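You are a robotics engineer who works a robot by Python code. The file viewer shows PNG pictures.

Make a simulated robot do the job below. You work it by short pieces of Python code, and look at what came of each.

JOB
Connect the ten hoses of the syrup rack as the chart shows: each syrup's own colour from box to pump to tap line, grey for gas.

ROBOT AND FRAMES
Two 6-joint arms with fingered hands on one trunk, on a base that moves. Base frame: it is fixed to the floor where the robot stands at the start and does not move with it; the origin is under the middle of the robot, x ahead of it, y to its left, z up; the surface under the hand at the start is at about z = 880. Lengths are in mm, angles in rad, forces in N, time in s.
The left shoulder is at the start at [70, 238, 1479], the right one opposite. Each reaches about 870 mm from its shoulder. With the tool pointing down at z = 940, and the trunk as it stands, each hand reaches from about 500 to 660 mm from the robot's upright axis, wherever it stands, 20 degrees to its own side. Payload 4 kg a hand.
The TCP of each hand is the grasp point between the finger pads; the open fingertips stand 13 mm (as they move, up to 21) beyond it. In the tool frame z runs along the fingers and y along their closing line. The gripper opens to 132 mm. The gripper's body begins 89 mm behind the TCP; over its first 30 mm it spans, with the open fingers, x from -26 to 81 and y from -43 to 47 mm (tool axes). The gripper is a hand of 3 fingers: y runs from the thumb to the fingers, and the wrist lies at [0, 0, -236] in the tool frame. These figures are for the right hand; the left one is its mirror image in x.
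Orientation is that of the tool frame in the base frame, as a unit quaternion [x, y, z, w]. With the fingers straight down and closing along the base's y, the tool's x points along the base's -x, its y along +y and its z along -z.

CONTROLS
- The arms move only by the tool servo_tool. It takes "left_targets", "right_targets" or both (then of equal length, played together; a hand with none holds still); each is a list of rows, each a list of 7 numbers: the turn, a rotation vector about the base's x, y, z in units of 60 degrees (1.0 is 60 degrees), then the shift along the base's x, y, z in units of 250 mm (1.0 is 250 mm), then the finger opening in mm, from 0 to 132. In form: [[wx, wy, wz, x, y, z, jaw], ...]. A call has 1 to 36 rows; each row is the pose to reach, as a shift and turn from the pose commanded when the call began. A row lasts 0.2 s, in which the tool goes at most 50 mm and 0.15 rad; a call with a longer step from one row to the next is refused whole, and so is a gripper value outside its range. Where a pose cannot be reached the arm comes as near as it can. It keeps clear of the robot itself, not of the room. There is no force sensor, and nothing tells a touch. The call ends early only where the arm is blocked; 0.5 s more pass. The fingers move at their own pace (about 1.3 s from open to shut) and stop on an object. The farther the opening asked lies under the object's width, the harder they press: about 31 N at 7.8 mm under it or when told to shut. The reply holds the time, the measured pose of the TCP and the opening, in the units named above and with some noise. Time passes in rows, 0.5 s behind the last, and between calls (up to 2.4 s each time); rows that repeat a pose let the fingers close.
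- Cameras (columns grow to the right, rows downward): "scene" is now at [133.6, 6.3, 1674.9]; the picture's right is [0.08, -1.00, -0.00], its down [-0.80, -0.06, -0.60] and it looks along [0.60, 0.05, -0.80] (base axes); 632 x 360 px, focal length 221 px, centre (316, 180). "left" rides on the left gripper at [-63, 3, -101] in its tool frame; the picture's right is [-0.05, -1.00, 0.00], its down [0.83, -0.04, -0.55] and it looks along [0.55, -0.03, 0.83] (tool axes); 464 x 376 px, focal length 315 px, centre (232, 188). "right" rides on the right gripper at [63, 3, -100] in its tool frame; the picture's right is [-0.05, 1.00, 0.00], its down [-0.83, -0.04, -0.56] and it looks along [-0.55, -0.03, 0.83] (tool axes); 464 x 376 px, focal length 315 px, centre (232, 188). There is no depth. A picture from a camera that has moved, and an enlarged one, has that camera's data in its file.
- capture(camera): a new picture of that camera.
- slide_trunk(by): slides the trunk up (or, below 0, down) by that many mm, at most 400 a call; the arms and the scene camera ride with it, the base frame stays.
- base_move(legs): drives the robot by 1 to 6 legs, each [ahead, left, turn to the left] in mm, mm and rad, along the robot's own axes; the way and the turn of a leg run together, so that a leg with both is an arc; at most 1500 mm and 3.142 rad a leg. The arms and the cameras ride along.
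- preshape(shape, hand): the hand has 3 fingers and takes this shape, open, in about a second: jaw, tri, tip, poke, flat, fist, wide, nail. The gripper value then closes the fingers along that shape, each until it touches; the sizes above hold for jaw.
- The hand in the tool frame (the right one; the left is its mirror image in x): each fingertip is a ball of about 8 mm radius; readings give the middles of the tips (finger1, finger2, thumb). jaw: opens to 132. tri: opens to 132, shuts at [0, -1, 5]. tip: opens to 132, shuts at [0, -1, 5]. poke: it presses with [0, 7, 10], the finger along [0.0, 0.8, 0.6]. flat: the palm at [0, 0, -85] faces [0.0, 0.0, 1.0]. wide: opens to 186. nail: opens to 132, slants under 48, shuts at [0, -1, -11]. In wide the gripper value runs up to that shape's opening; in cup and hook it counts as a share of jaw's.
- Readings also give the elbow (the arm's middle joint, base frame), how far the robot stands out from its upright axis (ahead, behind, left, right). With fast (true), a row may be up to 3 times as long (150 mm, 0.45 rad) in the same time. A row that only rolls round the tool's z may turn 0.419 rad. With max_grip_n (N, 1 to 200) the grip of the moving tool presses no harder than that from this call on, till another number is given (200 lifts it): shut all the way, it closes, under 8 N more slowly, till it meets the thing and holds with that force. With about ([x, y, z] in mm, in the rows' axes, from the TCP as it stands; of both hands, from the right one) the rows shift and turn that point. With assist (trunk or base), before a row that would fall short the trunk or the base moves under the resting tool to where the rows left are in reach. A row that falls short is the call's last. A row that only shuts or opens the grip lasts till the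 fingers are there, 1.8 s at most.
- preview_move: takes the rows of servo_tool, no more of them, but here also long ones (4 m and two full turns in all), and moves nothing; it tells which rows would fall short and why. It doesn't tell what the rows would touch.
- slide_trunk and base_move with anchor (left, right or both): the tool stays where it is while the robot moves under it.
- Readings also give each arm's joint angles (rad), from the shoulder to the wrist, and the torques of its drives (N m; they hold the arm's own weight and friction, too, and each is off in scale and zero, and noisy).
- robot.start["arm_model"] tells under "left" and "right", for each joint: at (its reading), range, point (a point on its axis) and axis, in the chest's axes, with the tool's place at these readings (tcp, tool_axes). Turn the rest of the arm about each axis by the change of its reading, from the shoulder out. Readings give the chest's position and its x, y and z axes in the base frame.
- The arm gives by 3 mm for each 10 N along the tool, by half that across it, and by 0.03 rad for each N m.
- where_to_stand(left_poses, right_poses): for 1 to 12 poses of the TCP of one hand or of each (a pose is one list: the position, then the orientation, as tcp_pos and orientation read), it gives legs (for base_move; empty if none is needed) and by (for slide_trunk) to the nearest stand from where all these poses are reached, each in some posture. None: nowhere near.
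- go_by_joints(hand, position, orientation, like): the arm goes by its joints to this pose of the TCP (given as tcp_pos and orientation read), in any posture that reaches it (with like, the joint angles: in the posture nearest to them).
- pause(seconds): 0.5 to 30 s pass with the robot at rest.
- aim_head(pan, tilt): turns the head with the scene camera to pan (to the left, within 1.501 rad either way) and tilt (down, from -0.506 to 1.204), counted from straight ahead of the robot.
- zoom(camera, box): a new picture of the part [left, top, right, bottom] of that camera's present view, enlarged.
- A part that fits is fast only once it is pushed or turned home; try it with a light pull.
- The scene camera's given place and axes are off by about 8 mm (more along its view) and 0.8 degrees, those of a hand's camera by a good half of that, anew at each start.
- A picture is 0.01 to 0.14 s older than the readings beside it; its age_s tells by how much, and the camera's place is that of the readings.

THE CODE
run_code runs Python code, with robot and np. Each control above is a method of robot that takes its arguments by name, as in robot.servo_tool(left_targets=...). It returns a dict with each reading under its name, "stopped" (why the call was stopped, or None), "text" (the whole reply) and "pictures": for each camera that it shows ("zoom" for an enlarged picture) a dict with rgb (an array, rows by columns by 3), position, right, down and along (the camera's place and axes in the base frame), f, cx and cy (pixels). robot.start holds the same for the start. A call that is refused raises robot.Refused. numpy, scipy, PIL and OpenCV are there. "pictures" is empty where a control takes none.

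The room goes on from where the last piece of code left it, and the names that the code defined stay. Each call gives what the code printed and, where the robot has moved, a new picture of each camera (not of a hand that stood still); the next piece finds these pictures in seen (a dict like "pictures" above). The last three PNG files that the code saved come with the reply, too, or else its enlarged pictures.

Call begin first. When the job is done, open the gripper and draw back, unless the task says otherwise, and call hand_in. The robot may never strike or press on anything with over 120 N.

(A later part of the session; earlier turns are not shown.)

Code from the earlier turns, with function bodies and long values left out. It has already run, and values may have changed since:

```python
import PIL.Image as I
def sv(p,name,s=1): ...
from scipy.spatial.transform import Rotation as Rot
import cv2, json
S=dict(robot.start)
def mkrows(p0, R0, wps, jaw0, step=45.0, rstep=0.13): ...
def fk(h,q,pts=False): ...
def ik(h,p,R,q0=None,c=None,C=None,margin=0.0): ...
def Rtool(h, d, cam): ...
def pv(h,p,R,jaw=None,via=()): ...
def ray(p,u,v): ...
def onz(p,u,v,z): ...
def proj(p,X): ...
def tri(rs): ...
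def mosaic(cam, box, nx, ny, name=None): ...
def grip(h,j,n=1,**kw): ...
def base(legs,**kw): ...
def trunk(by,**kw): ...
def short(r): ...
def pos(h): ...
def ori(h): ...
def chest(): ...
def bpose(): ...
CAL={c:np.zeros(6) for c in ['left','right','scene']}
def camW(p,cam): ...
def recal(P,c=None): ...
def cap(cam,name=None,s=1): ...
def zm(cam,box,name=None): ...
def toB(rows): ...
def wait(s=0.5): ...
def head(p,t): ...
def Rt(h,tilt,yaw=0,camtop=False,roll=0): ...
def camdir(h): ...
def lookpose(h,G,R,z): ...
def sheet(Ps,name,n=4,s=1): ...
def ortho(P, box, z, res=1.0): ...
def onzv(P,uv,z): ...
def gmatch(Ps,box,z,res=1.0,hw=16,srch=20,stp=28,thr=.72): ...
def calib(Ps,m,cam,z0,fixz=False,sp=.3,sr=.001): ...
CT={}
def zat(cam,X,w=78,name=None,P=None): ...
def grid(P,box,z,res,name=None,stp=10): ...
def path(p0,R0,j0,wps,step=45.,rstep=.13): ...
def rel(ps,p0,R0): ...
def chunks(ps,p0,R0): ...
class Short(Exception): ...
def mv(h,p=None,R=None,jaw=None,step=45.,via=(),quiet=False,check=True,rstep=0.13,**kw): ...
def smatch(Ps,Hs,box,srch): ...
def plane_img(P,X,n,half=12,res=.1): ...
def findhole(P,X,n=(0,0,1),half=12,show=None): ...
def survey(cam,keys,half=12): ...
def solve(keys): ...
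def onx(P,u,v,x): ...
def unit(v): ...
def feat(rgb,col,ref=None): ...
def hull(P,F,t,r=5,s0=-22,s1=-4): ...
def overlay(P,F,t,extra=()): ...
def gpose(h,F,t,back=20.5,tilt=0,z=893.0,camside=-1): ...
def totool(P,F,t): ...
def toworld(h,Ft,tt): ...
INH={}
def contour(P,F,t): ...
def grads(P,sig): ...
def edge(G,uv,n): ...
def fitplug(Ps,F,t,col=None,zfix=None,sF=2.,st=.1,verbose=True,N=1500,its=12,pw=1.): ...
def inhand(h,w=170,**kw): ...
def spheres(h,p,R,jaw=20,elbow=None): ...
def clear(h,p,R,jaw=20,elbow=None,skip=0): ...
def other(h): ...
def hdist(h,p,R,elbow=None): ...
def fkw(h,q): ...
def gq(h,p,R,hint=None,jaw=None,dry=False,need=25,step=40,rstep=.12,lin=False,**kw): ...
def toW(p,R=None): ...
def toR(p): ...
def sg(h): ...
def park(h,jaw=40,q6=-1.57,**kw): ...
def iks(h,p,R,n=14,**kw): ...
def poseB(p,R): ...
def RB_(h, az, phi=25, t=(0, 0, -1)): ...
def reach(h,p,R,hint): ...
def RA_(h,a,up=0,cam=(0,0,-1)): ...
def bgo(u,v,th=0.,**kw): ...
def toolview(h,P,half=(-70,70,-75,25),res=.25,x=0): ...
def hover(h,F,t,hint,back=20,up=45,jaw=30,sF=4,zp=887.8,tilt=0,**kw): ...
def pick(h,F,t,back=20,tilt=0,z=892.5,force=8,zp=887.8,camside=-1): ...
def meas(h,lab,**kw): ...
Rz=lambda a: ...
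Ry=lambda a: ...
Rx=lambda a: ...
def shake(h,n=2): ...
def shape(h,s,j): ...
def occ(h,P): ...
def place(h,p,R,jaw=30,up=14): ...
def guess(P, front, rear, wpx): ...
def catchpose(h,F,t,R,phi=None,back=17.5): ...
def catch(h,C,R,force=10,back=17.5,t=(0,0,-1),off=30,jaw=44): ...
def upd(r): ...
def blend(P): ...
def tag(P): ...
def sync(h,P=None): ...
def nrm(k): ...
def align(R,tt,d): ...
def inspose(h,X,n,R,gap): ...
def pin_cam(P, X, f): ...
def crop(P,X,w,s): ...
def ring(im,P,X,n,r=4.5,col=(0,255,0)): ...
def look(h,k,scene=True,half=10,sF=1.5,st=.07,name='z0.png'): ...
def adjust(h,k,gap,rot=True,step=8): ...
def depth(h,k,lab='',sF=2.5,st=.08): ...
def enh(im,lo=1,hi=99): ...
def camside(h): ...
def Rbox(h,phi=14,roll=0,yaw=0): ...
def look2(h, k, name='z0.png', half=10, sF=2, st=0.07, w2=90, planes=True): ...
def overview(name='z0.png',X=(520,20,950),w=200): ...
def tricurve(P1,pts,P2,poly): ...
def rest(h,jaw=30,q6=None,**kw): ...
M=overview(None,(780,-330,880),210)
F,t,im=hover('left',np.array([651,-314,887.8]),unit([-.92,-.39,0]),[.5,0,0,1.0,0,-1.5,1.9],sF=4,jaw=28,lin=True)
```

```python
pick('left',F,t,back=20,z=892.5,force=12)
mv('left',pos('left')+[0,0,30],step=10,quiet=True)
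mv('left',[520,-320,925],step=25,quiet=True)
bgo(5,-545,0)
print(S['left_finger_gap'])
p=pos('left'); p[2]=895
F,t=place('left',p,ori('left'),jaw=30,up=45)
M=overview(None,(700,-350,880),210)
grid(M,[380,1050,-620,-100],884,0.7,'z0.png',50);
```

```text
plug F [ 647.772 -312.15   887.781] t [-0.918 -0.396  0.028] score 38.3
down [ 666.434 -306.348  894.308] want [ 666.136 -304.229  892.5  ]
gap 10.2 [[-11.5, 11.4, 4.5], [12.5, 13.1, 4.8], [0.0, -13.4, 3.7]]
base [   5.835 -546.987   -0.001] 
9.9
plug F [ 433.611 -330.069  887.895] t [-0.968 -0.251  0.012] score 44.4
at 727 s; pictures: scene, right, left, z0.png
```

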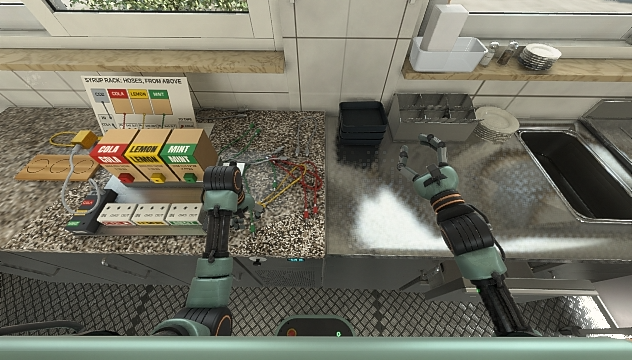

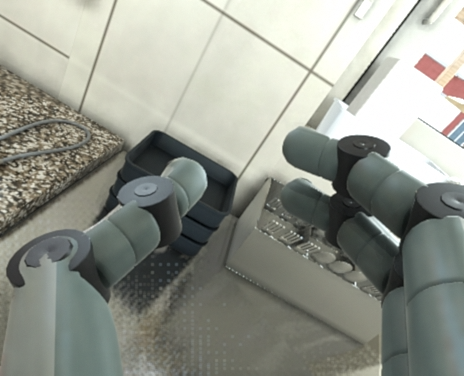

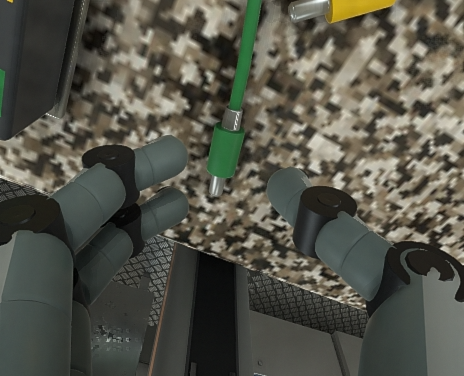

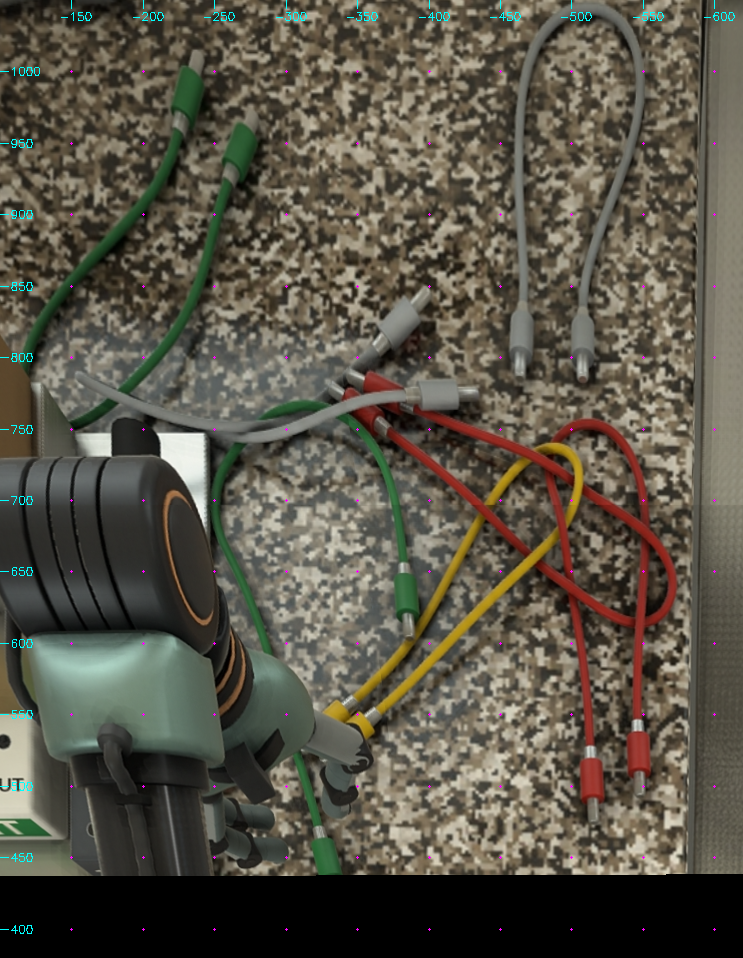

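```python
def findhang(h,col):
    P=sync(h); m=(feat(P['rgb'],col)>.5).astype(np.uint8); m=cv2.morphologyEx(m,cv2.MORPH_CLOSE,np.ones((3,3),np.uint8))
    D=cv2.distanceTransform(m,cv2.DIST_L2,5); r=D.max(); ys,xs=np.nonzero(D>r*.85)
    y,x=np.unravel_index(D.argmax(),D.shape); k=np.hypot(ys-y,xs-x)<2*r; x,y=xs[k].mean()+.5,ys[k].mean()+.5
    C=guess(P,(x,y),(x,y),2*r+.5); print('hang px',round(x),round(y),'w',2*r,'->',C); return C,P
def azdir(az): return np.array([np.cos(np.radians(az)),np.sin(np.radians(az)),0])
def waitpose(h,hang,az,phi,off=90):
    R=RB_(h,az,phi); return np.array([hang[0],hang[1],985])+off*azdir(az),R
upd(robot.slide_trunk(by=70.)); print(S['chest position'],pos('left'))
b=bpose(); HANG=np.array([580,b[1]-88])
p,R=waitpose('right',HANG,-115,28)
gq('right',p,R,hint=[.3,0,0,1.4,.4,-1.5,-2.7],jaw=46,lin=True)
mv('left',pos('left')+[0,-15,-50],quiet=True)
shape('left','nail',28)
F,t,im=hover('left',F,t,None,up=20,jaw=28,need=5)
I.fromarray(im).save('z0.png')
```

```text
[99.3, -534.8, 1480.5] [ 451.39  -326.577 1008.8  ]
right [ 541.407 -716.863  984.4  ] q [ 0.209  0.103  0.     1.517  0.545 -1.508 -2.69 ] gap 46.3
left [ 453.822 -325.36   913.3  ] q [ 0.089 -0.054  0.     1.532 -0.054 -1.621  1.829] gap 28.6
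plug F [ 433.376 -330.808  888.024] t [-0.968 -0.25   0.02 ] score 44.3
at 741 s; pictures: scene, right, left, z0.png
```

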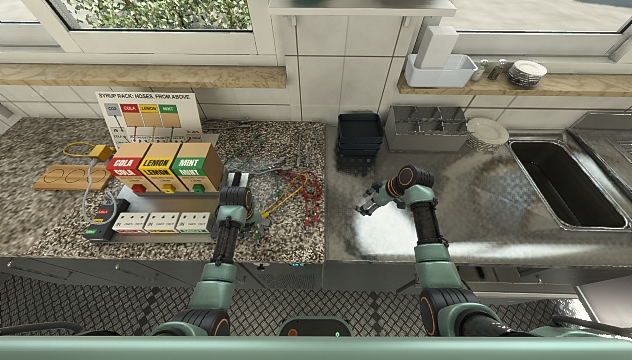

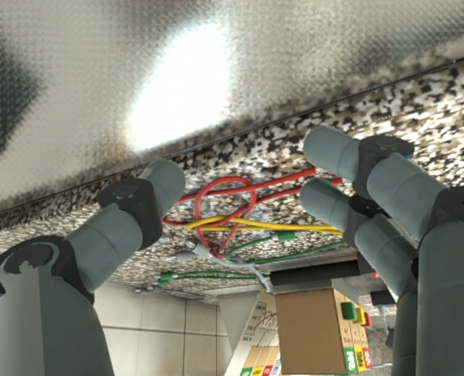

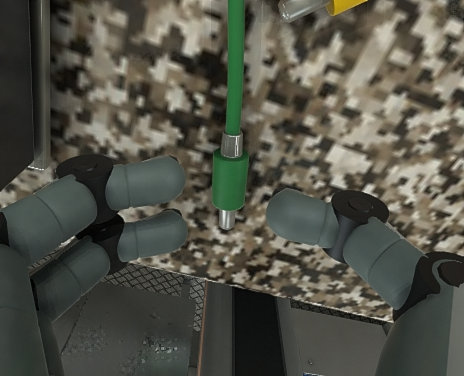

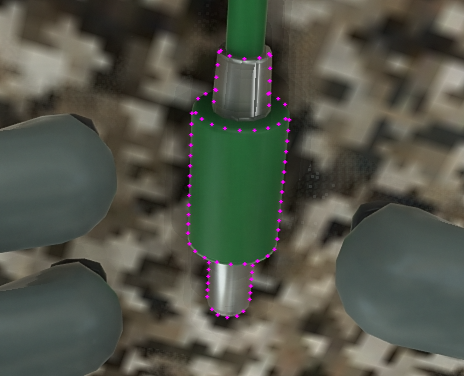

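```python
def lift(h,hang,via=None,z=1458):
    if S[h+'_joint angles'][6]>.4:
        R=RA_(h,90,0,(np.cos(.56),0,-np.sin(.56))); q6=2.8; p=np.array([hang[0]-30,hang[1],z])
    else: R=RA_(h,90,0,(0,0,-1)); q6=-2.4; p=np.array([hang[0]+10,hang[1],z])
    Rb=Rot.from_euler('z',bpose()[2]); R=Rb*R
    mv(h,pos(h)+[0,0,24],step=8,quiet=True)
    if via is not None: gq(h,via[0],via[1],hint=via[2],step=35,need=8,quiet=True,lin=True)
    gq(h,p,R,hint=[.8,-.2,0,1.4,1.4,-1.5,q6],step=35,need=8,lin=via is not None)
via=(np.array([540,-400,1200]),Rtool('left',[.3,-.8,-.5],[1,0,-.1]),[.3,.2,0,1.6,1.2,-1.5,2.1])
print(ik('left',via[0],via[1],q0=via[2]))
pick('left',F,t,back=20,z=877,force=5)
lift('left',HANG+[10,0],via); wait(1); print(S['clock'],S['left_fingertips'])
C,P=findhang('right','green')
```

```text
(array([ 0.237,  0.367,  0.   ,  1.836,  1.294, -1.463,  2.123]), np.float64(1.0521148918333103e-11))
plug F [ 433.581 -329.558  887.893] t [-0.967 -0.253  0.016] score 40.6
down [ 454.359 -326.534  878.291] want [ 452.932 -324.505  877.   ]
gap 9.1 [[-11.2, 11.8, -11.4], [11.8, 11.3, -10.1], [-0.2, -16.5, -12.4]]
left [ 559.331 -636.618 1457.2  ] q [ 0.719 -0.279  0.     1.587  1.293 -1.578  2.857] gap 5.7
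754.1 [[-11.9, 8.3, -11.1], [12.2, 10.7, -10.3], [1.0, -14.7, -12.0]]
hang px 232 265 w 17.5752 -> [ 627.354 -565.355  971.176]
at 755 s; pictures: scene, left, 1087_zoom.png
```

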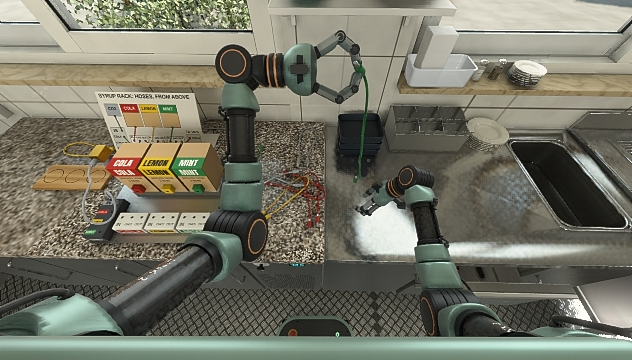

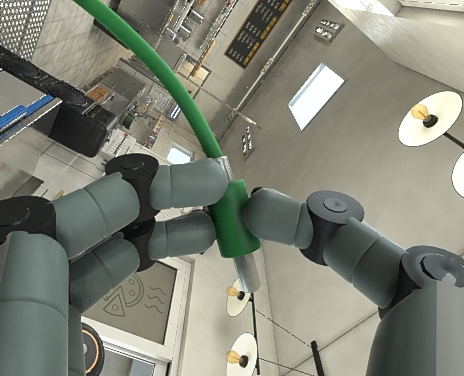

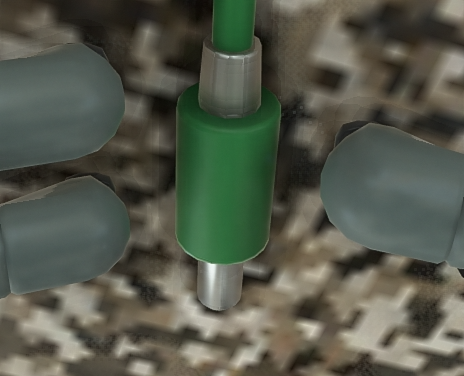

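```python
A=zm('scene',[305,150,410,210]); B=cap('right')
print(onz(A,316,180,965))
sv(A,'z0.png'); sv(B,'z1.png')
```

```text
[ 651.318 -712.508  965.   ]
at 759 s; pictures: z0.png, z1.png
```

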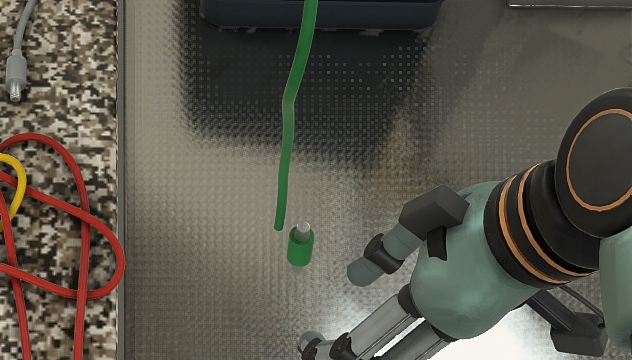

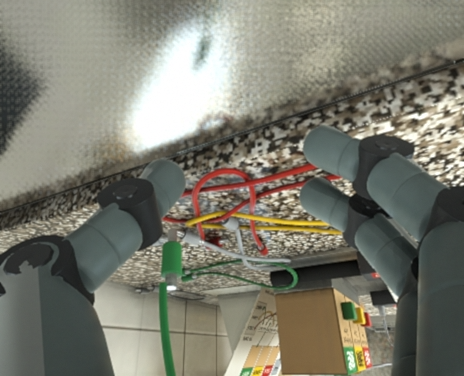

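```python
def findhang(h,col,near=None,rad=90):
    P=sync(h); m=(feat(P['rgb'],col)>.5).astype(np.uint8); m=cv2.morphologyEx(m,cv2.MORPH_CLOSE,np.ones((3,3),np.uint8))
    D=cv2.distanceTransform(m,cv2.DIST_L2,5)
    for k in range(6):
        r=D.max(); ys,xs=np.nonzero(D>r*.85)
        y,x=np.unravel_index(D.argmax(),D.shape); kk=np.hypot(ys-y,xs-x)<2*r; x,y=xs[kk].mean()+.5,ys[kk].mean()+.5
        C=guess(P,(x,y),(x,y),2*r+.5)
        if near is None or np.linalg.norm(C[:2]-near[:2])<rad: break
        cv2.circle(D,(int(x),int(y)),int(3*r)+2,0,-1)
    print('hang px',round(x),round(y),'w',round(float(2*r),1),'->',C); return C,P
p=pos('left')
mv('left',p,via=[(p-[0,0,70],None,None,35),(p-[0,0,100],None,None,15),(p-[0,0,100],None,None),(p-[0,0,100],None,None),(p-[0,0,70],None,None,10)],step=20)
for i in range(3):
    C,P=findhang('right','green',np.array([630,-650,960]),70)
    if i<2: wait(.5)
sv(P,'z0.png')
```

```text
Traceback (most recent call last):
  File "code104", line 13, in <module>
    mv('left',p,via=[(p-[0,0,70],None,None,35),(p-[0,0,100],None,None,15),(p-[0,0,100],None,None),(p-[0,0,100],None,None),(p-[0,0,70],None,None,10)],step=20)
    ~~^^^^^^^^^^^^^^^^^^^^^^^^^^^^^^^^^^^^^^^^^^^^^^^^^^^^^^^^^^^^^^^^^^^^^^^^^^^^^^^^^^^^^^^^^^^^^^^^^^^^^^^^^^^^^^^^^^^^^^^^^^^^^^^^^^^^^^^^^^^^^^^^^^^^^^^
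  File "code19", line 38, in mv
    if 'every row is in reach' not in t: raise Short(t.split('\n')[0])
                                         ^^^^^^^^^^^^^^^^^^^^^^^^^^^^^
Short: left hand would fall short: row 1, 2, 3, 4, 5, 6, 7, 8, 9, 10, 11 (row 1: the arm would meet the robot's body; short by 7.0 mm and 0.0 rad; another posture of the arm reaches the last pose; with assist the robot looks for a place from which the rows are in reach)
at 762 s; pictures: scene
```

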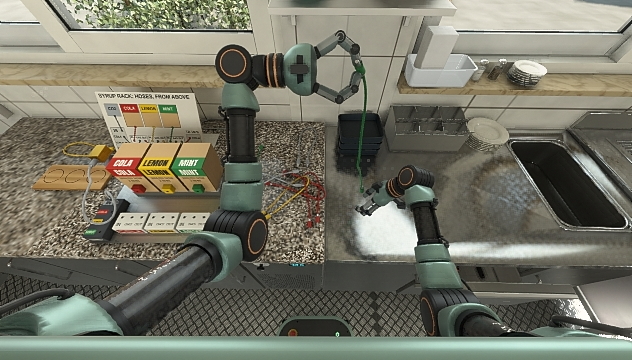

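```python
p=pos('left'); q=p+[0,45,0]
mv('left',p+[0,30,0],via=[(q-[0,0,70],None,None,30),(q-[0,0,100],None,None,15),(q-[0,0,100],None,None),(q-[0,0,100],None,None),(p+[0,40,-70],None,None,10)],step=15)
for i in range(3):
    C,P=findhang('right','green',np.array([630,-630,960]),70)
    if i<2: wait(.5)
sv(P,'z0.png')
```

```text
left [ 561.052 -604.971 1457.5  ] q [ 0.719 -0.187  0.     1.609  1.386 -1.58   2.88 ] gap 5.4
hang px 173 240 w 20.0 -> [ 647.564 -623.678  961.225]
hang px 180 235 w 21.2 -> [ 634.232 -633.258  962.164]
hang px 180 235 w 21.2 -> [ 634.223 -633.231  962.26 ]
at 771 s; pictures: scene, left, z0.png
```

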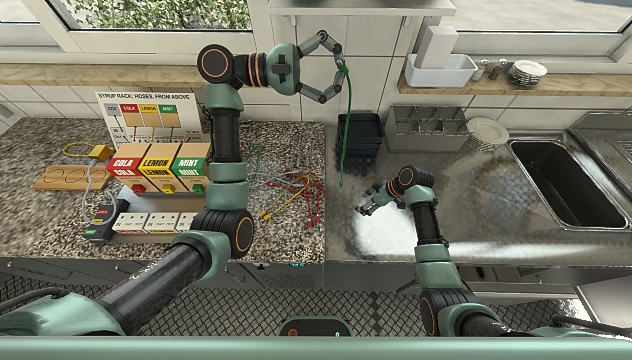

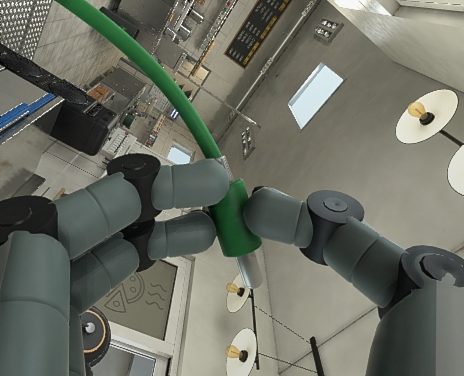

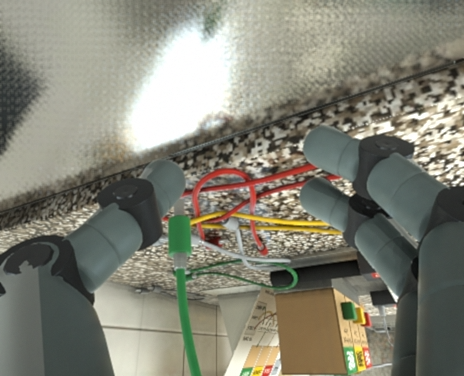

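```python
def catch(h,C,R,back=17.5,t=(0,0,-1),off=30,jaw=46,hold=4):
    t=unit(t); F=np.array(C)+13*t; cd=R.apply([-sg(h),0,0]); cd=unit(cd-t*(cd@t))
    p=F-back*t-R.apply([0,2.5,4.5]); ims=[]
    if off: mv(h,p+off*cd,R,jaw=jaw,step=30,quiet=True)
    for k,(sF,st) in enumerate(((5,.12),(3,.08))):
        P=sync(h); Z=occ(h,zat(h,F-10*t,200,P=P)); F,t=fitplug([Z],F,t,sF=sF,st=st); ims.append(overlay(Z,F,t))
        if fitplug.score<20: sheet(ims,'z0.png',3); raise Short('poor fit')
        p=F-back*t-R.apply([0,2.5,4.5]); print(' move',p-pos(h),'t in tool',R.inv().apply(t))
        mv(h,p,R,jaw=34,step=15,quiet=True)
    grip(h,hold,n=3,max_grip_n=200)
    tt=R.inv().apply(t); tt=unit([tt[0]*.65,0,tt[2]]); INH[h]=(np.array([0,2.,4.5])+back*tt,tt)
    print(S[h+'_finger_gap'],S[h+'_fingertips']); ims.append(inhand(h,w=200,sF=2,st=.13))
    sheet(ims,'z0.png',3)
catch('right',C+[3,3,0],RB_('right',-115,28),back=16)
```

```text
plug F [ 629.042 -638.882  954.021] t [ 0.078 -0.029 -0.997] score 41.0
 move [ 5.522 19.386  3.747] t in tool [ 0.462 -0.082  0.883]
plug F [ 628.208 -639.585  953.753] t [ 0.078 -0.03  -0.997] score 41.2
 move [-1.455 -1.215  0.962] t in tool [ 0.463 -0.083  0.883]
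7.4 [[12.3, 17.7, 6.4], [-11.9, 3.3, 0.9], [-0.1, -7.4, 1.1]]
right in hand [ 5.239  3.692 19.3  ] [ 0.233 -0.231  0.945] world [ 627.665 -635.726  955.448] [ 0.31   0.122 -0.943] score 26.0
at 779 s; pictures: scene, right, z0.png
```

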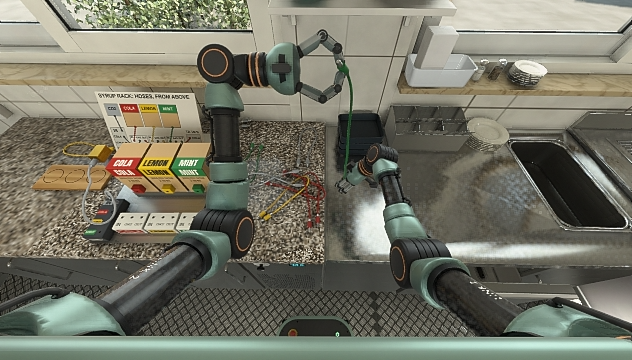

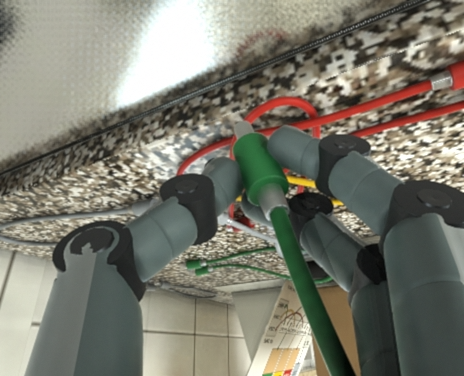

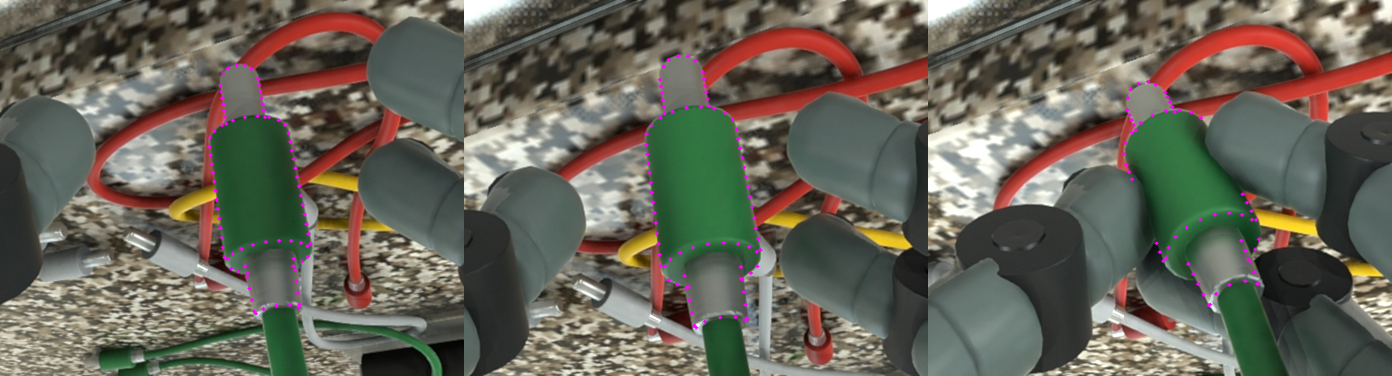

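```python
def close_on(h,F,t,back=17.5,force=8,dx=0.,fit=True):
    R=ori(h); ims=[]
    if fit:
        P=sync(h); Z=occ(h,zat(h,F-10*t,200,P=P)); F,t=fitplug([Z],F,t,sF=3,st=.1); ims.append(overlay(Z,F,t)); R=ori(h)
    p=F-back*t-R.apply([-sg(h)*dx,2.5,4.5]); print(' move',p-pos(h),'t in tool',R.inv().apply(t))
    mv(h,p,R,jaw=26,step=15,quiet=True)
    grip(h,0,n=5,max_grip_n=force)
    tt=R.inv().apply(t); tt=unit([tt[0]*.65,0,tt[2]]); INH[h]=(np.array([0,2.,4.5])+back*tt,tt)
    print(S[h+'_finger_gap'],S[h+'_fingertips']); ims.append(inhand(h,w=200,sF=2,st=.13))
    return ims
grip('right',30,n=4)
ims=close_on('right',np.array([628.2,-639.6,953.8]),unit([.078,-.03,-1]),back=16,force=7,dx=-.5)
sheet(ims,'z0.png',3); print(S['left_finger_gap'])
```

```text
plug F [ 630.861 -639.99   955.553] t [ 0.077 -0.025 -0.997] score 40.4
 move [ 1.724 -1.585  0.291] t in tool [ 0.463 -0.083  0.882]
5.7 [[12.3, 13.7, 4.8], [-12.2, 6.5, 3.6], [0.4, -12.4, 4.5]]
right in hand [ 5.386  1.296 19.861] [ 0.362 -0.114  0.925] world [ 630.523 -639.565  955.413] [ 0.152  0.06  -0.987] score 28.8
5.6
at 786 s; pictures: scene, z0.png
```

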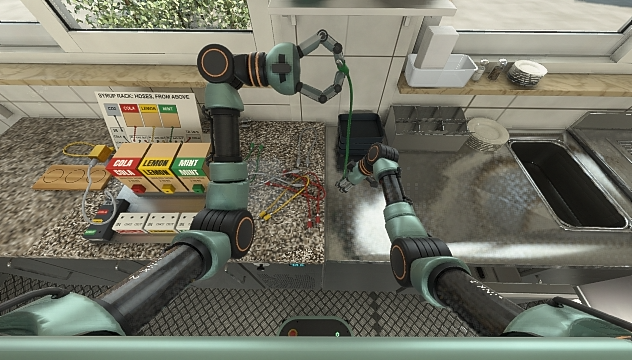

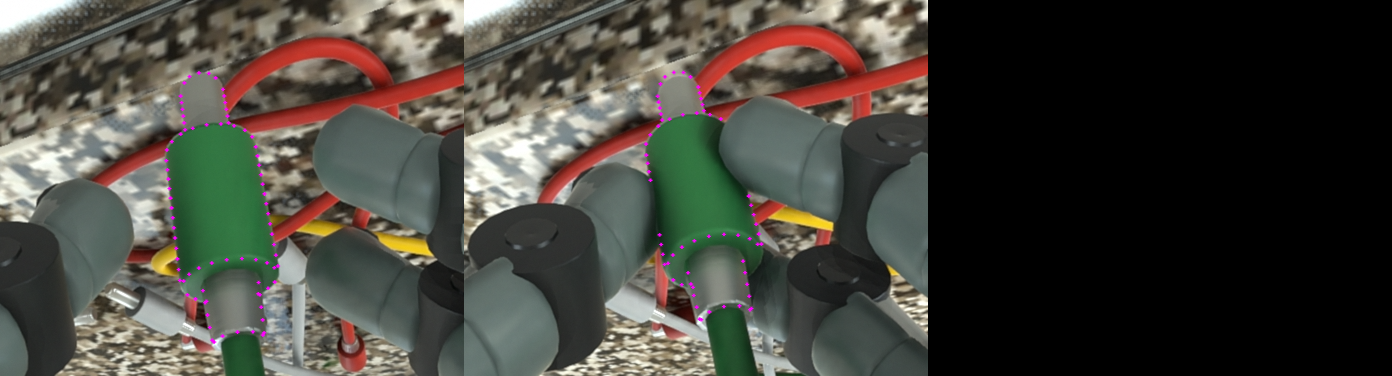

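```python
def shiftcam(h,s):
    CAL[h]=CAL[h]+np.r_[0,0,s,0,0,0]; CT[h]=(CT[h][0]+s*CT[h][1][:,2],CT[h][1])
shiftcam('right',-1.8); shiftcam('left',.8)
grip('right',30,n=4,max_grip_n=20)
ims=close_on('right',np.array([630.,-641.,956]),unit([.078,-.03,-1]),back=16,force=7,dx=-1.5)
sheet(ims,'z0.png',3); print(S['left_finger_gap'])
```

```text
plug F [ 631.028 -636.258  956.039] t [ 0.077 -0.031 -0.997] score 41.2
 move [ 0.834  4.403 -0.233] t in tool [ 0.468 -0.085  0.88 ]
6.2 [[12.1, 13.9, 6.4], [-11.4, 3.5, 2.9], [-0.1, -11.9, 4.4]]
right in hand [ 8.379  0.072 16.84 ] [ 0.401 -0.2    0.894] world [ 631.897 -638.037  956.028] [ 0.209 -0.02  -0.978] score 30.0
5.3
at 792 s; pictures: scene, right, z0.png
```

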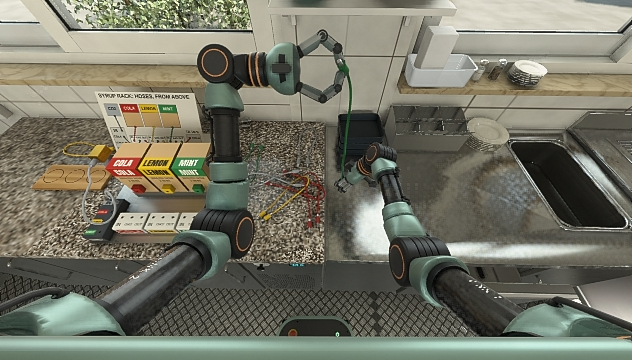

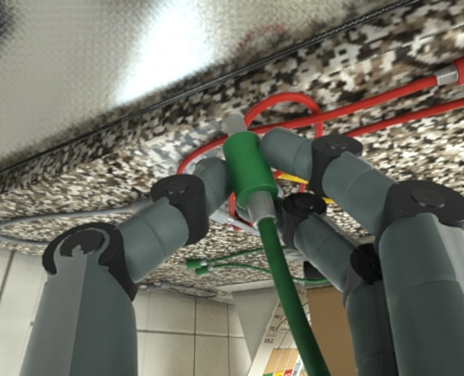

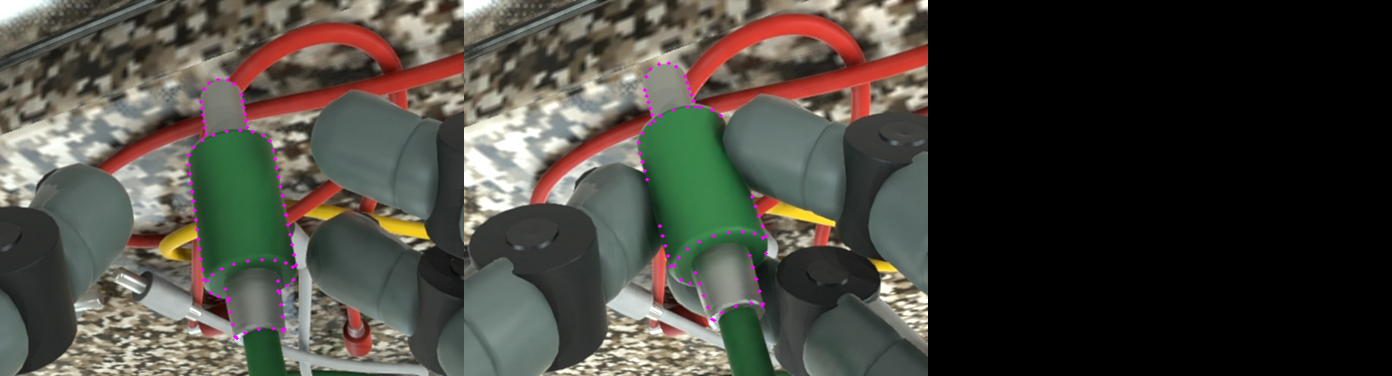

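```python
def laydown(h,xy,t,via=None,z=895):
    mv(h,pos(h)+[0,sg(h)*150,-130],step=40,quiet=True)
    p,R=gpose(h,np.r_[xy,887.8],unit(t),z=z); q6=np.radians(np.degrees(np.arctan2(-t[1],-t[0]))*sg(h)+90); q6=(q6+np.pi)%(2*np.pi)-np.pi
    gq(h,p+[0,0,15],R,hint=[.3,0,0,1.3,0,-1.5,q6],need=5,step=40,quiet=True,lin=True); print('gap',S[h+'_finger_gap'])
    mv(h,p-[0,0,8],step=12,quiet=True); grip(h,36,max_grip_n=10); mv(h,p+[0,0,100],quiet=True)
laydown('left',[470,-335],[-.5,.85,0])
for x in (590,620,640):
    for y in (70,95,110):
        print(x,y,[reach('right',*toW([x,y,z],RA_('right',90,0,(0,0,1))),[.8,-.2,0,1.4,1.4,-1.5,.7])[0][:12] for z in (1330,1440)])
print(S['right_fingertips'])
```

```text
gap 5.7
590 70 ['OK', 'OK']
590 95 ['OK', 'OK']
590 110 ['OK', 'OK']
620 70 ['OK', 'OK']
620 95 ['OK', 'OK']
620 110 ['OK', 'OK']
640 70 ['OK', 'OK']
640 95 ['OK', 'OK']
640 110 ['OK', 'OK']
[[11.8, 12.5, 4.7], [-12.7, 2.1, 3.6], [-0.2, -11.7, 4.1]]
at 806 s; pictures: scene, left
```

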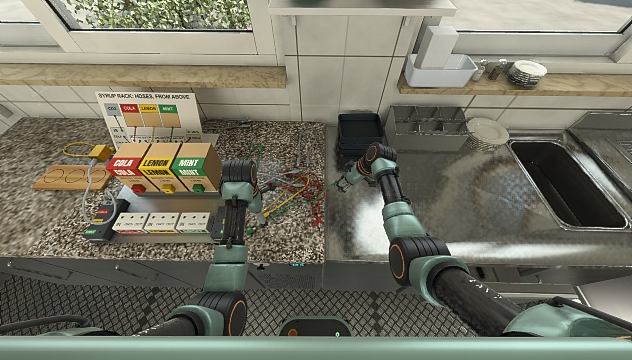

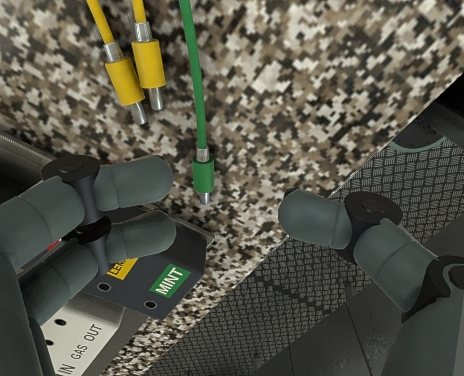

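```python
def swap(h,x=600,y=108,z=1432,az=105,phi=35):
    # h holds lengthwise and lifts; the other hand waits
    o=other(h); s=sg(h); Rb=Rot.from_euler('z',bpose()[2])
    if S[o+'_shape']!='jaw': shape(o,'jaw',46)
    hang=toW([x-10,-s*(y-90),0])
    p,R=waitpose(o,hang,-s*az,phi,off=95)
    gq(o,p,R,hint=[.3,0,0,1.4,.5,-1.5,-2.8],jaw=46,lin=True,quiet=True)
    gq(h,*toW([x-20,s*50,1090],Rtool(h,[.15,-s*.85,-.5],[-.8,s*.1,-.4])),hint=[.3,0,0,1.5,1,-1.5,-1.7],step=30,rstep=.1,quiet=True)
    gq(h,*toW([x,-s*y,z-115],RA_(h,90,0,(0,0,1))),hint=[.8,-.2,0,1.4,1.4,-1.5,.7],step=30,rstep=.11,quiet=True)
    mv(h,toW([x,-s*y,z]),step=10); print(S[h+'_fingertips'])
    return hang
hang=swap('right')
for i in range(2):
    C,P=findhang('left','green',hang,70)
    if i<1: wait(.5)
sv(P,'z0.png')
```

```text
right [ 605.711 -437.836 1431.6  ] q [ 0.805 -0.251  0.     1.34   1.325 -1.515  0.576] gap 4.0
[[12.2, 13.8, 7.0], [-12.7, 2.1, 3.6], [0.4, -11.0, 4.0]]
hang px 323 341 w 8.4 -> [ 887.893 -877.673 1065.627]
code104:7: RuntimeWarning: Mean of empty slice.
  y,x=np.unravel_index(D.argmax(),D.shape); kk=np.hypot(ys-y,xs-x)<2*r; x,y=xs[kk].mean()+.5,ys[kk].mean()+.5
numpy/_core/_methods.py:144: RuntimeWarning: invalid value encountered in scalar divide
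  ret = ret.dtype.type(ret / rcount)
Traceback (most recent call last):
  File "code110", line 15, in <module>
    C,P=findhang('left','green',hang,70)
        ~~~~~~~~^^^^^^^^^^^^^^^^^^^^^^^^
  File "code104", line 10, in findhang
    cv2.circle(D,(int(x),int(y)),int(3*r)+2,0,-1)
                  ~~~^^^
ValueError: cannot convert float NaN to integer
at 830 s; pictures: scene, right, left
```

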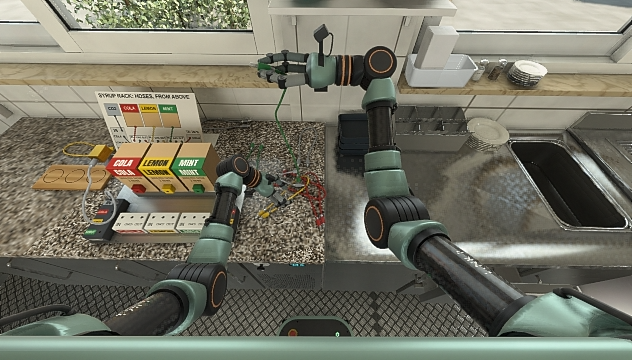

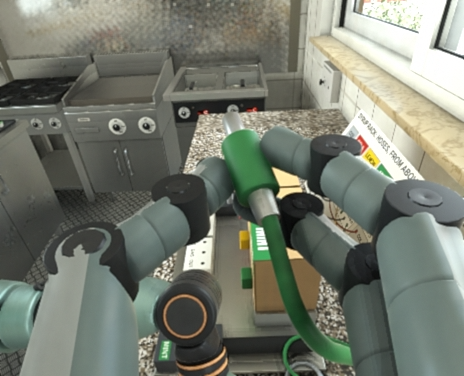

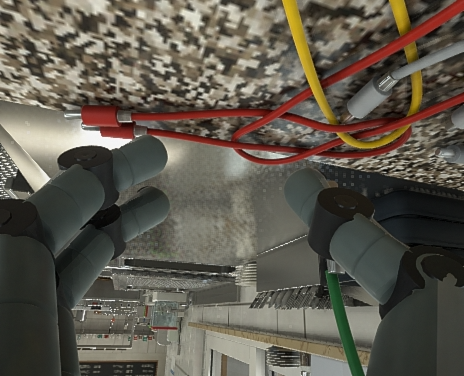

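```python
def findhang(h,col,near=None,rad=90):
    P=sync(h); m=(feat(P['rgb'],col)>.5).astype(np.uint8); m=cv2.morphologyEx(m,cv2.MORPH_CLOSE,np.ones((3,3),np.uint8))
    D=cv2.distanceTransform(m,cv2.DIST_L2,5)
    for k in range(8):
        r=D.max()
        if r<3: break
        ys,xs=np.nonzero(D>r*.85)
        y,x=np.unravel_index(D.argmax(),D.shape); kk=np.hypot(ys-y,xs-x)<2*r; x,y=xs[kk].mean()+.5,ys[kk].mean()+.5
        C=guess(P,(x,y),(x,y),2*r+.5)
        if near is None or (np.linalg.norm(C[:2]-near[:2])<rad and 915<C[2]<1050):
            print('hang px',round(x),round(y),'w',round(float(2*r),1),'->',C); return C,P
        cv2.circle(D,(int(x),int(y)),int(3*r)+2,0,-1)
    print('no hanging plug found'); return None,P
A=zm('scene',[245,140,350,200]); sv(A,'z1.png')
mv('right',pos('right')+[-25,0,-10],step=5)
mv('left',pos('left')+[30,0,10],quiet=True)
for i in range(2):
    C,P=findhang('left','green',np.array([640,-500]),80)
    if i<1: wait(.5)
sv(P,'z0.png')
```

```text
right [ 580.048 -438.53  1422.4  ] q [ 0.709 -0.279  0.     1.475  1.292 -1.545  0.613] gap 3.9
hang px 240 191 w 26.8 -> [ 626.233 -491.44   969.771]
hang px 227 188 w 27.2 -> [ 618.325 -490.464  969.476]
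at 839 s; pictures: scene, right, left, z1.png, z0.png
```

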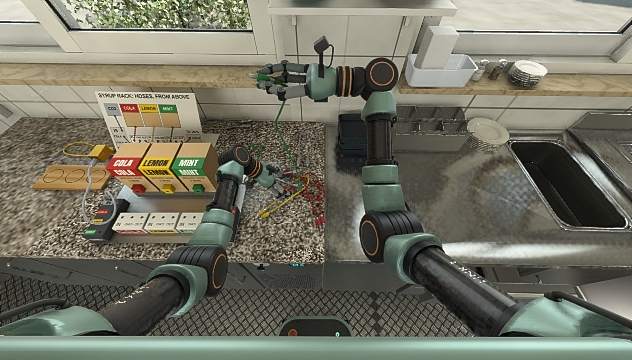

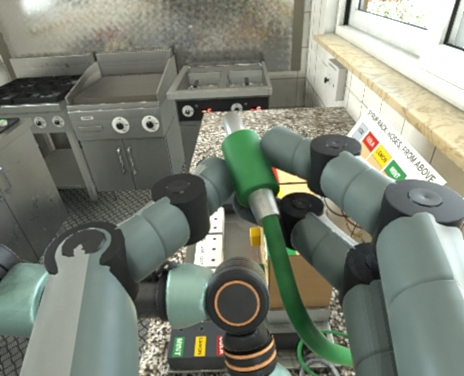

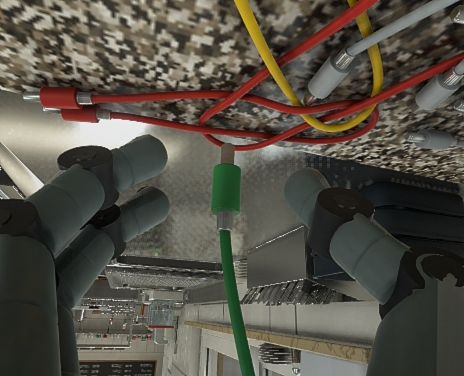

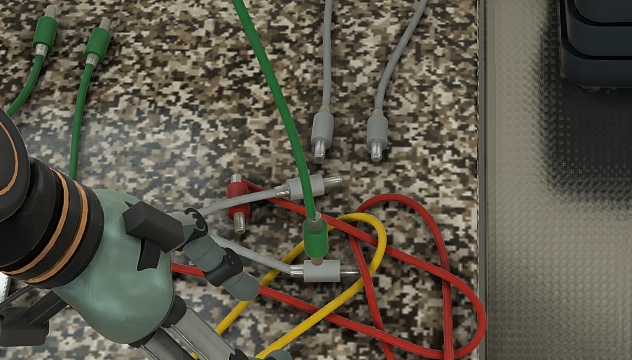

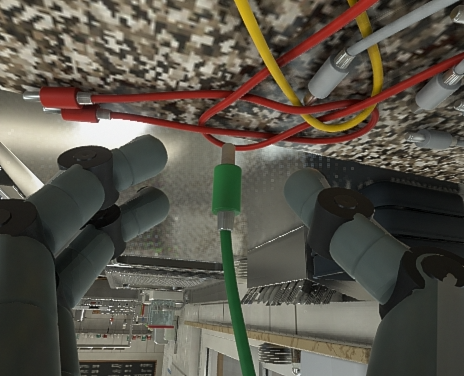

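```python
def catch(h,C,R,back=17.5,t=(0,0,-1),off=30,jaw=46,force=8):
    t=unit(t); F=np.array(C)+13*t; cd=R.apply([-sg(h),0,0]); cd=unit(cd-t*(cd@t))
    p=F-back*t-R.apply([0,2.5,4.5]); ims=[]
    if off: mv(h,p+off*cd,R,jaw=jaw,step=30,quiet=True)
    for k,(sF,st) in enumerate(((6,.12),(3.5,.1))):
        P=sync(h); Z=occ(h,zat(h,F-10*t,200,P=P)); F,t=fitplug([Z],F,t,sF=sF,st=st,N=2500); ims.append(overlay(Z,F,t))
        if fitplug.score<20: sheet(ims,'z0.png',3); raise Short('poor fit')
        tt=R.inv().apply(t)
        if k==0 and abs(tt[1])>.05: R=Rot.from_rotvec(-np.arcsin(tt[1])*R.apply([1,0,0])*.8)*R
        p=F-back*t-R.apply([0,2.5,4.5]); print(' move',p-pos(h),'t in tool',R.inv().apply(t))
        if k==0: mv(h,p,R,jaw=jaw,step=15,quiet=True); grip(h,24,n=3,max_grip_n=10)
        else: mv(h,p,R,step=15,quiet=True)
    grip(h,0,n=5,max_grip_n=force)
    tt=R.inv().apply(t); tt=unit([tt[0]*.8,0,tt[2]]); INH[h]=(np.array([-sg(h),2.,4.5])+back*tt,tt)
    print(S[h+'_finger_gap'],S[h+'_fingertips']); ims.append(inhand(h,w=200,sF=2,st=.13))
    sheet(ims,'z0.png',3)
catch('left',np.array([621,-491,969.5]),RB_('left',110,27))
```

```text
plug F [ 615.752 -486.34   959.315] t [-0.017  0.035 -0.999] score 45.0
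 move [  5.861 -23.388   2.43 ] t in tool [-0.489  0.004  0.873]
plug F [ 615.762 -485.697  959.43 ] t [-0.013  0.04  -0.999] score 45.8
 move [0.515 1.163 0.781] t in tool [-0.491 -0.001  0.871]
8.6 [[-11.9, 10.3, 5.0], [12.0, 12.4, 4.5], [-0.3, -12.1, 3.8]]
left in hand [-3.942  2.8   20.727] [-0.312 -0.012  0.95 ] world [ 616.356 -490.649  960.316] [ 0.064 -0.145 -0.987] score 23.9
at 846 s; pictures: scene, left, z0.png
```

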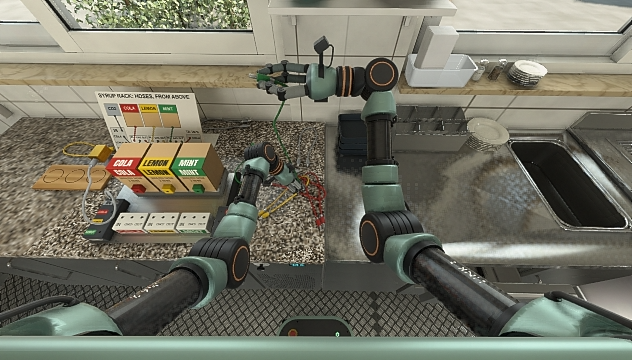

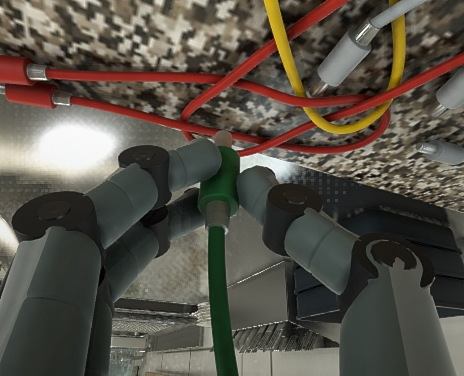

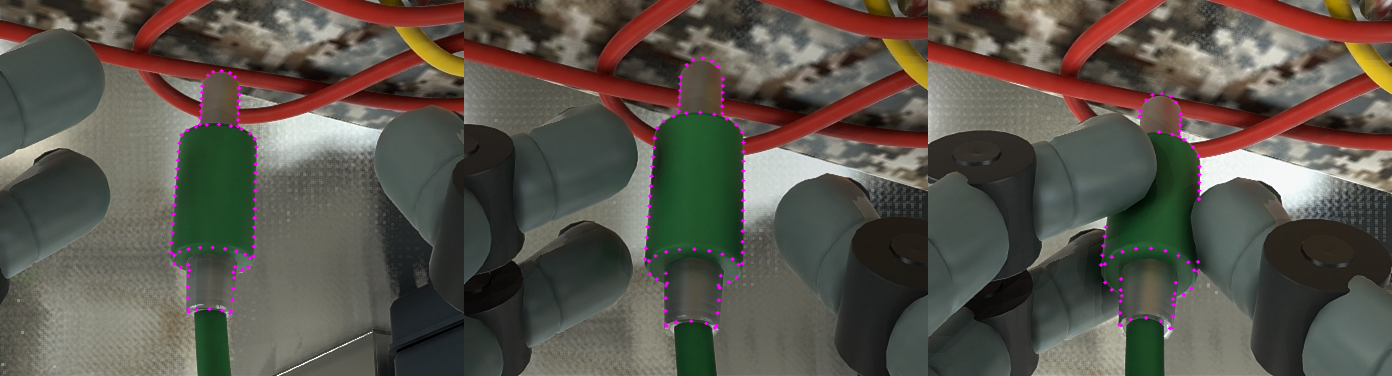

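```python
def carry(h,pr,R,hint,**kw):
    p,Rw=toW(pr,R); return gq(h,p,Rw,hint=hint,step=30,rstep=.11,quiet=True,**kw)
RLobs=Rtool('left',[.33,-.75,-.57],[-.75,.1,-.6])
carry('left',[520,170,1100],Rtool('left',[.25,-.6,-.75],[-.6,.5,-.5]),[.2,.2,0,1.7,.8,-1.4,-2.5],lin=True)
carry('right',[520,-190,1220],Rbox('right',20),[-.2,0,0,2.2,0,-.7,1.57])
carry('left',[500,110,1190],RLobs,[.2,.2,0,1.9,1.1,-1.4,-1.8],lin=True)
A=cap('scene')
bgo(-20,105,0)
ims=[meas('right','carried'),meas('left','carried')]
sheet(ims,'z0.png',2)
```

```text
Traceback (most recent call last):
  File "code113", line 6, in <module>
    carry('right',[520,-190,1220],Rbox('right',20),[-.2,0,0,2.2,0,-.7,1.57])
    ~~~~~^^^^^^^^^^^^^^^^^^^^^^^^^^^^^^^^^^^^^^^^^^^^^^^^^^^^^^^^^^^^^^^^^^^
  File "code113", line 3, in carry
    p,Rw=toW(pr,R); return gq(h,p,Rw,hint=hint,step=30,rstep=.11,quiet=True,**kw)
                           ~~^^^^^^^^^^^^^^^^^^^^^^^^^^^^^^^^^^^^^^^^^^^^^^^^^^^^
  File "code31", line 51, in gq
    return mv(h,via=[(a,b,j) for a,b,_ in W[:-1]],p=p,R=R,jaw=j,step=49,rstep=.149,**kw)
  File "code19", line 38, in mv
    if 'every row is in reach' not in t: raise Short(t.split('\n')[0])
                                         ^^^^^^^^^^^^^^^^^^^^^^^^^^^^^
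Short: right hand would fall short: row 2, 3, 4, 5, 6, 7, 8, 9, 10, 11, 12, 13, 14, 15, 16, 17, 18 (row 2: the arm would meet the robot's body; short by 8.0 mm and 0.035 rad; the last pose is in reach with the trunk moved by -750.0 mm; with assist the robot looks for a place from which the rows are in reach)
at 848 s; pictures: scene, left
```

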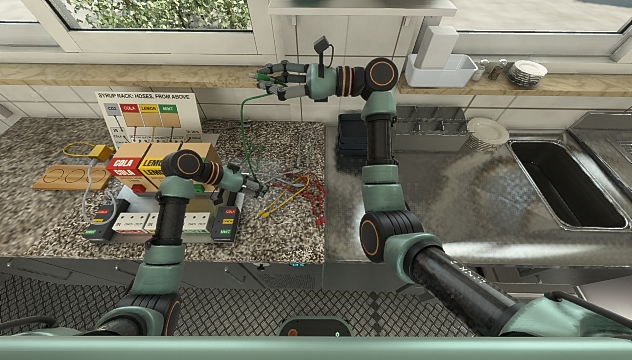

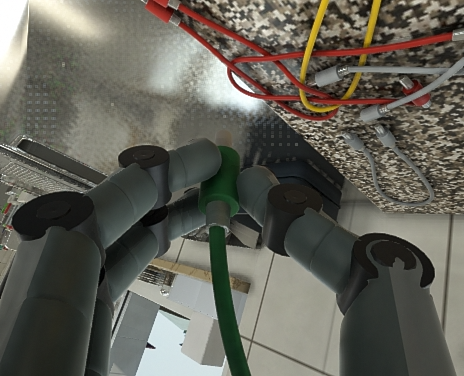

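```python
mv('right',pos('right')+[0,-90,-30],step=30,quiet=True)
carry('right',[520,-235,1220],Rbox('right',20),[-.2,0,0,2.2,0,-.7,1.57])
carry('left',[500,100,1190],RLobs,[.2,.2,0,1.9,1.1,-1.4,-1.8],lin=True)
A=cap('scene','z1.png')
bgo(-20,115,0)
ims=[meas('right','carried'),meas('left','carried')]
sheet(ims,'z0.png',2)
```

```text
base [-20.042 120.732  -0.001] 
carried 861.4 0.0 [[11.5, 5.5, 3.8], [-12.0, 3.2, 5.0], [-0.1, -7.4, 3.1]]
right in hand [ 9.729 -1.039 18.612] [ 0.384 -0.204  0.901] world [ 519.629 -115.648 1226.114] [0.979 0.194 0.055] score 8.3
carried 861.4 8.6 [[-11.4, 9.8, 3.9], [12.1, 10.8, 4.8], [-0.6, -10.1, 3.4]]
left in hand [-3.147  0.693 21.63 ] [-0.218 -0.189  0.958] world [ 484.854  202.08  1175.48 ] [ 0.237 -0.571 -0.786] score 23.1
at 864 s; pictures: scene, right, left, z1.png, z0.png
```

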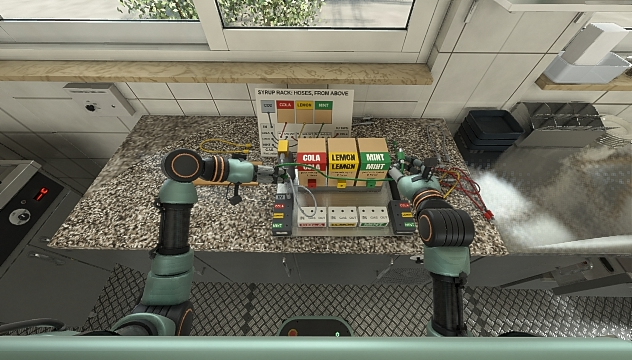

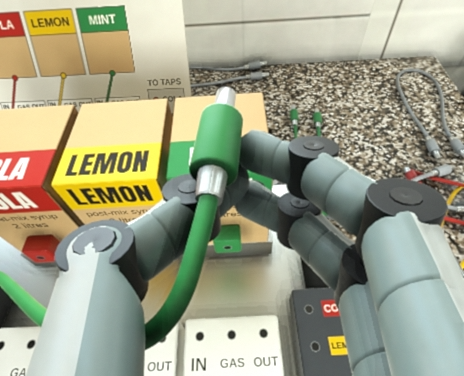

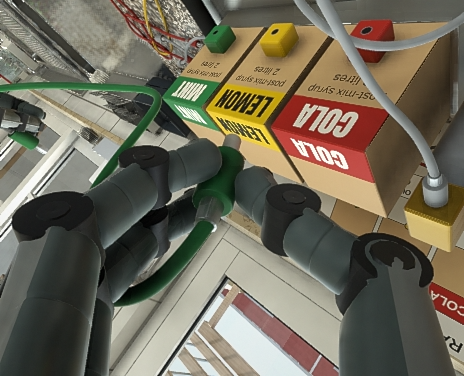

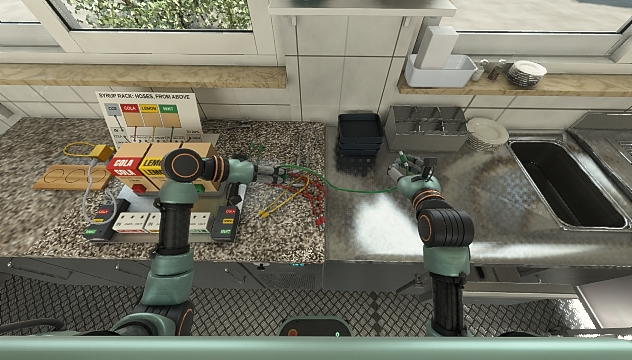

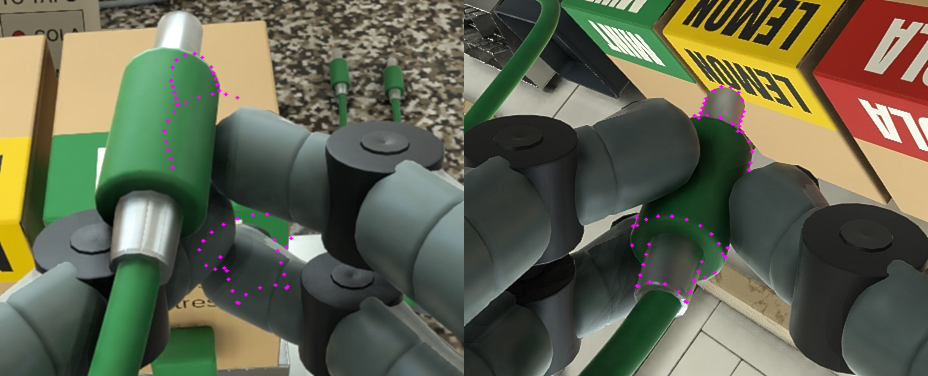

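```python
bgo(0,-540,0)
p,R=toW([560,-215,960],Rt('right',35,20,True))
gq('right',p,R,lin=True,step=30,quiet=True)
a=cap('right')
mv('right',p-[0,0,45],step=15,quiet=True)
grip('right',70,n=2,max_grip_n=20)
mv('right',p+[0,-70,50],step=20); b=cap('right')
sheet([a,b],'z0.png',2); print(S['left_fingertips'])
```

```text
base [  -1.744 -544.408   -0.002] 
right [ 556.318 -830.05  1011.3  ] q [ 0.042  0.318  0.     1.716  0.518 -1.166  1.241] gap 69.8
[[-11.4, 9.8, 3.9], [12.1, 10.8, 4.8], [-0.6, -10.1, 3.4]]
at 882 s; pictures: scene, right, left, z0.png
```

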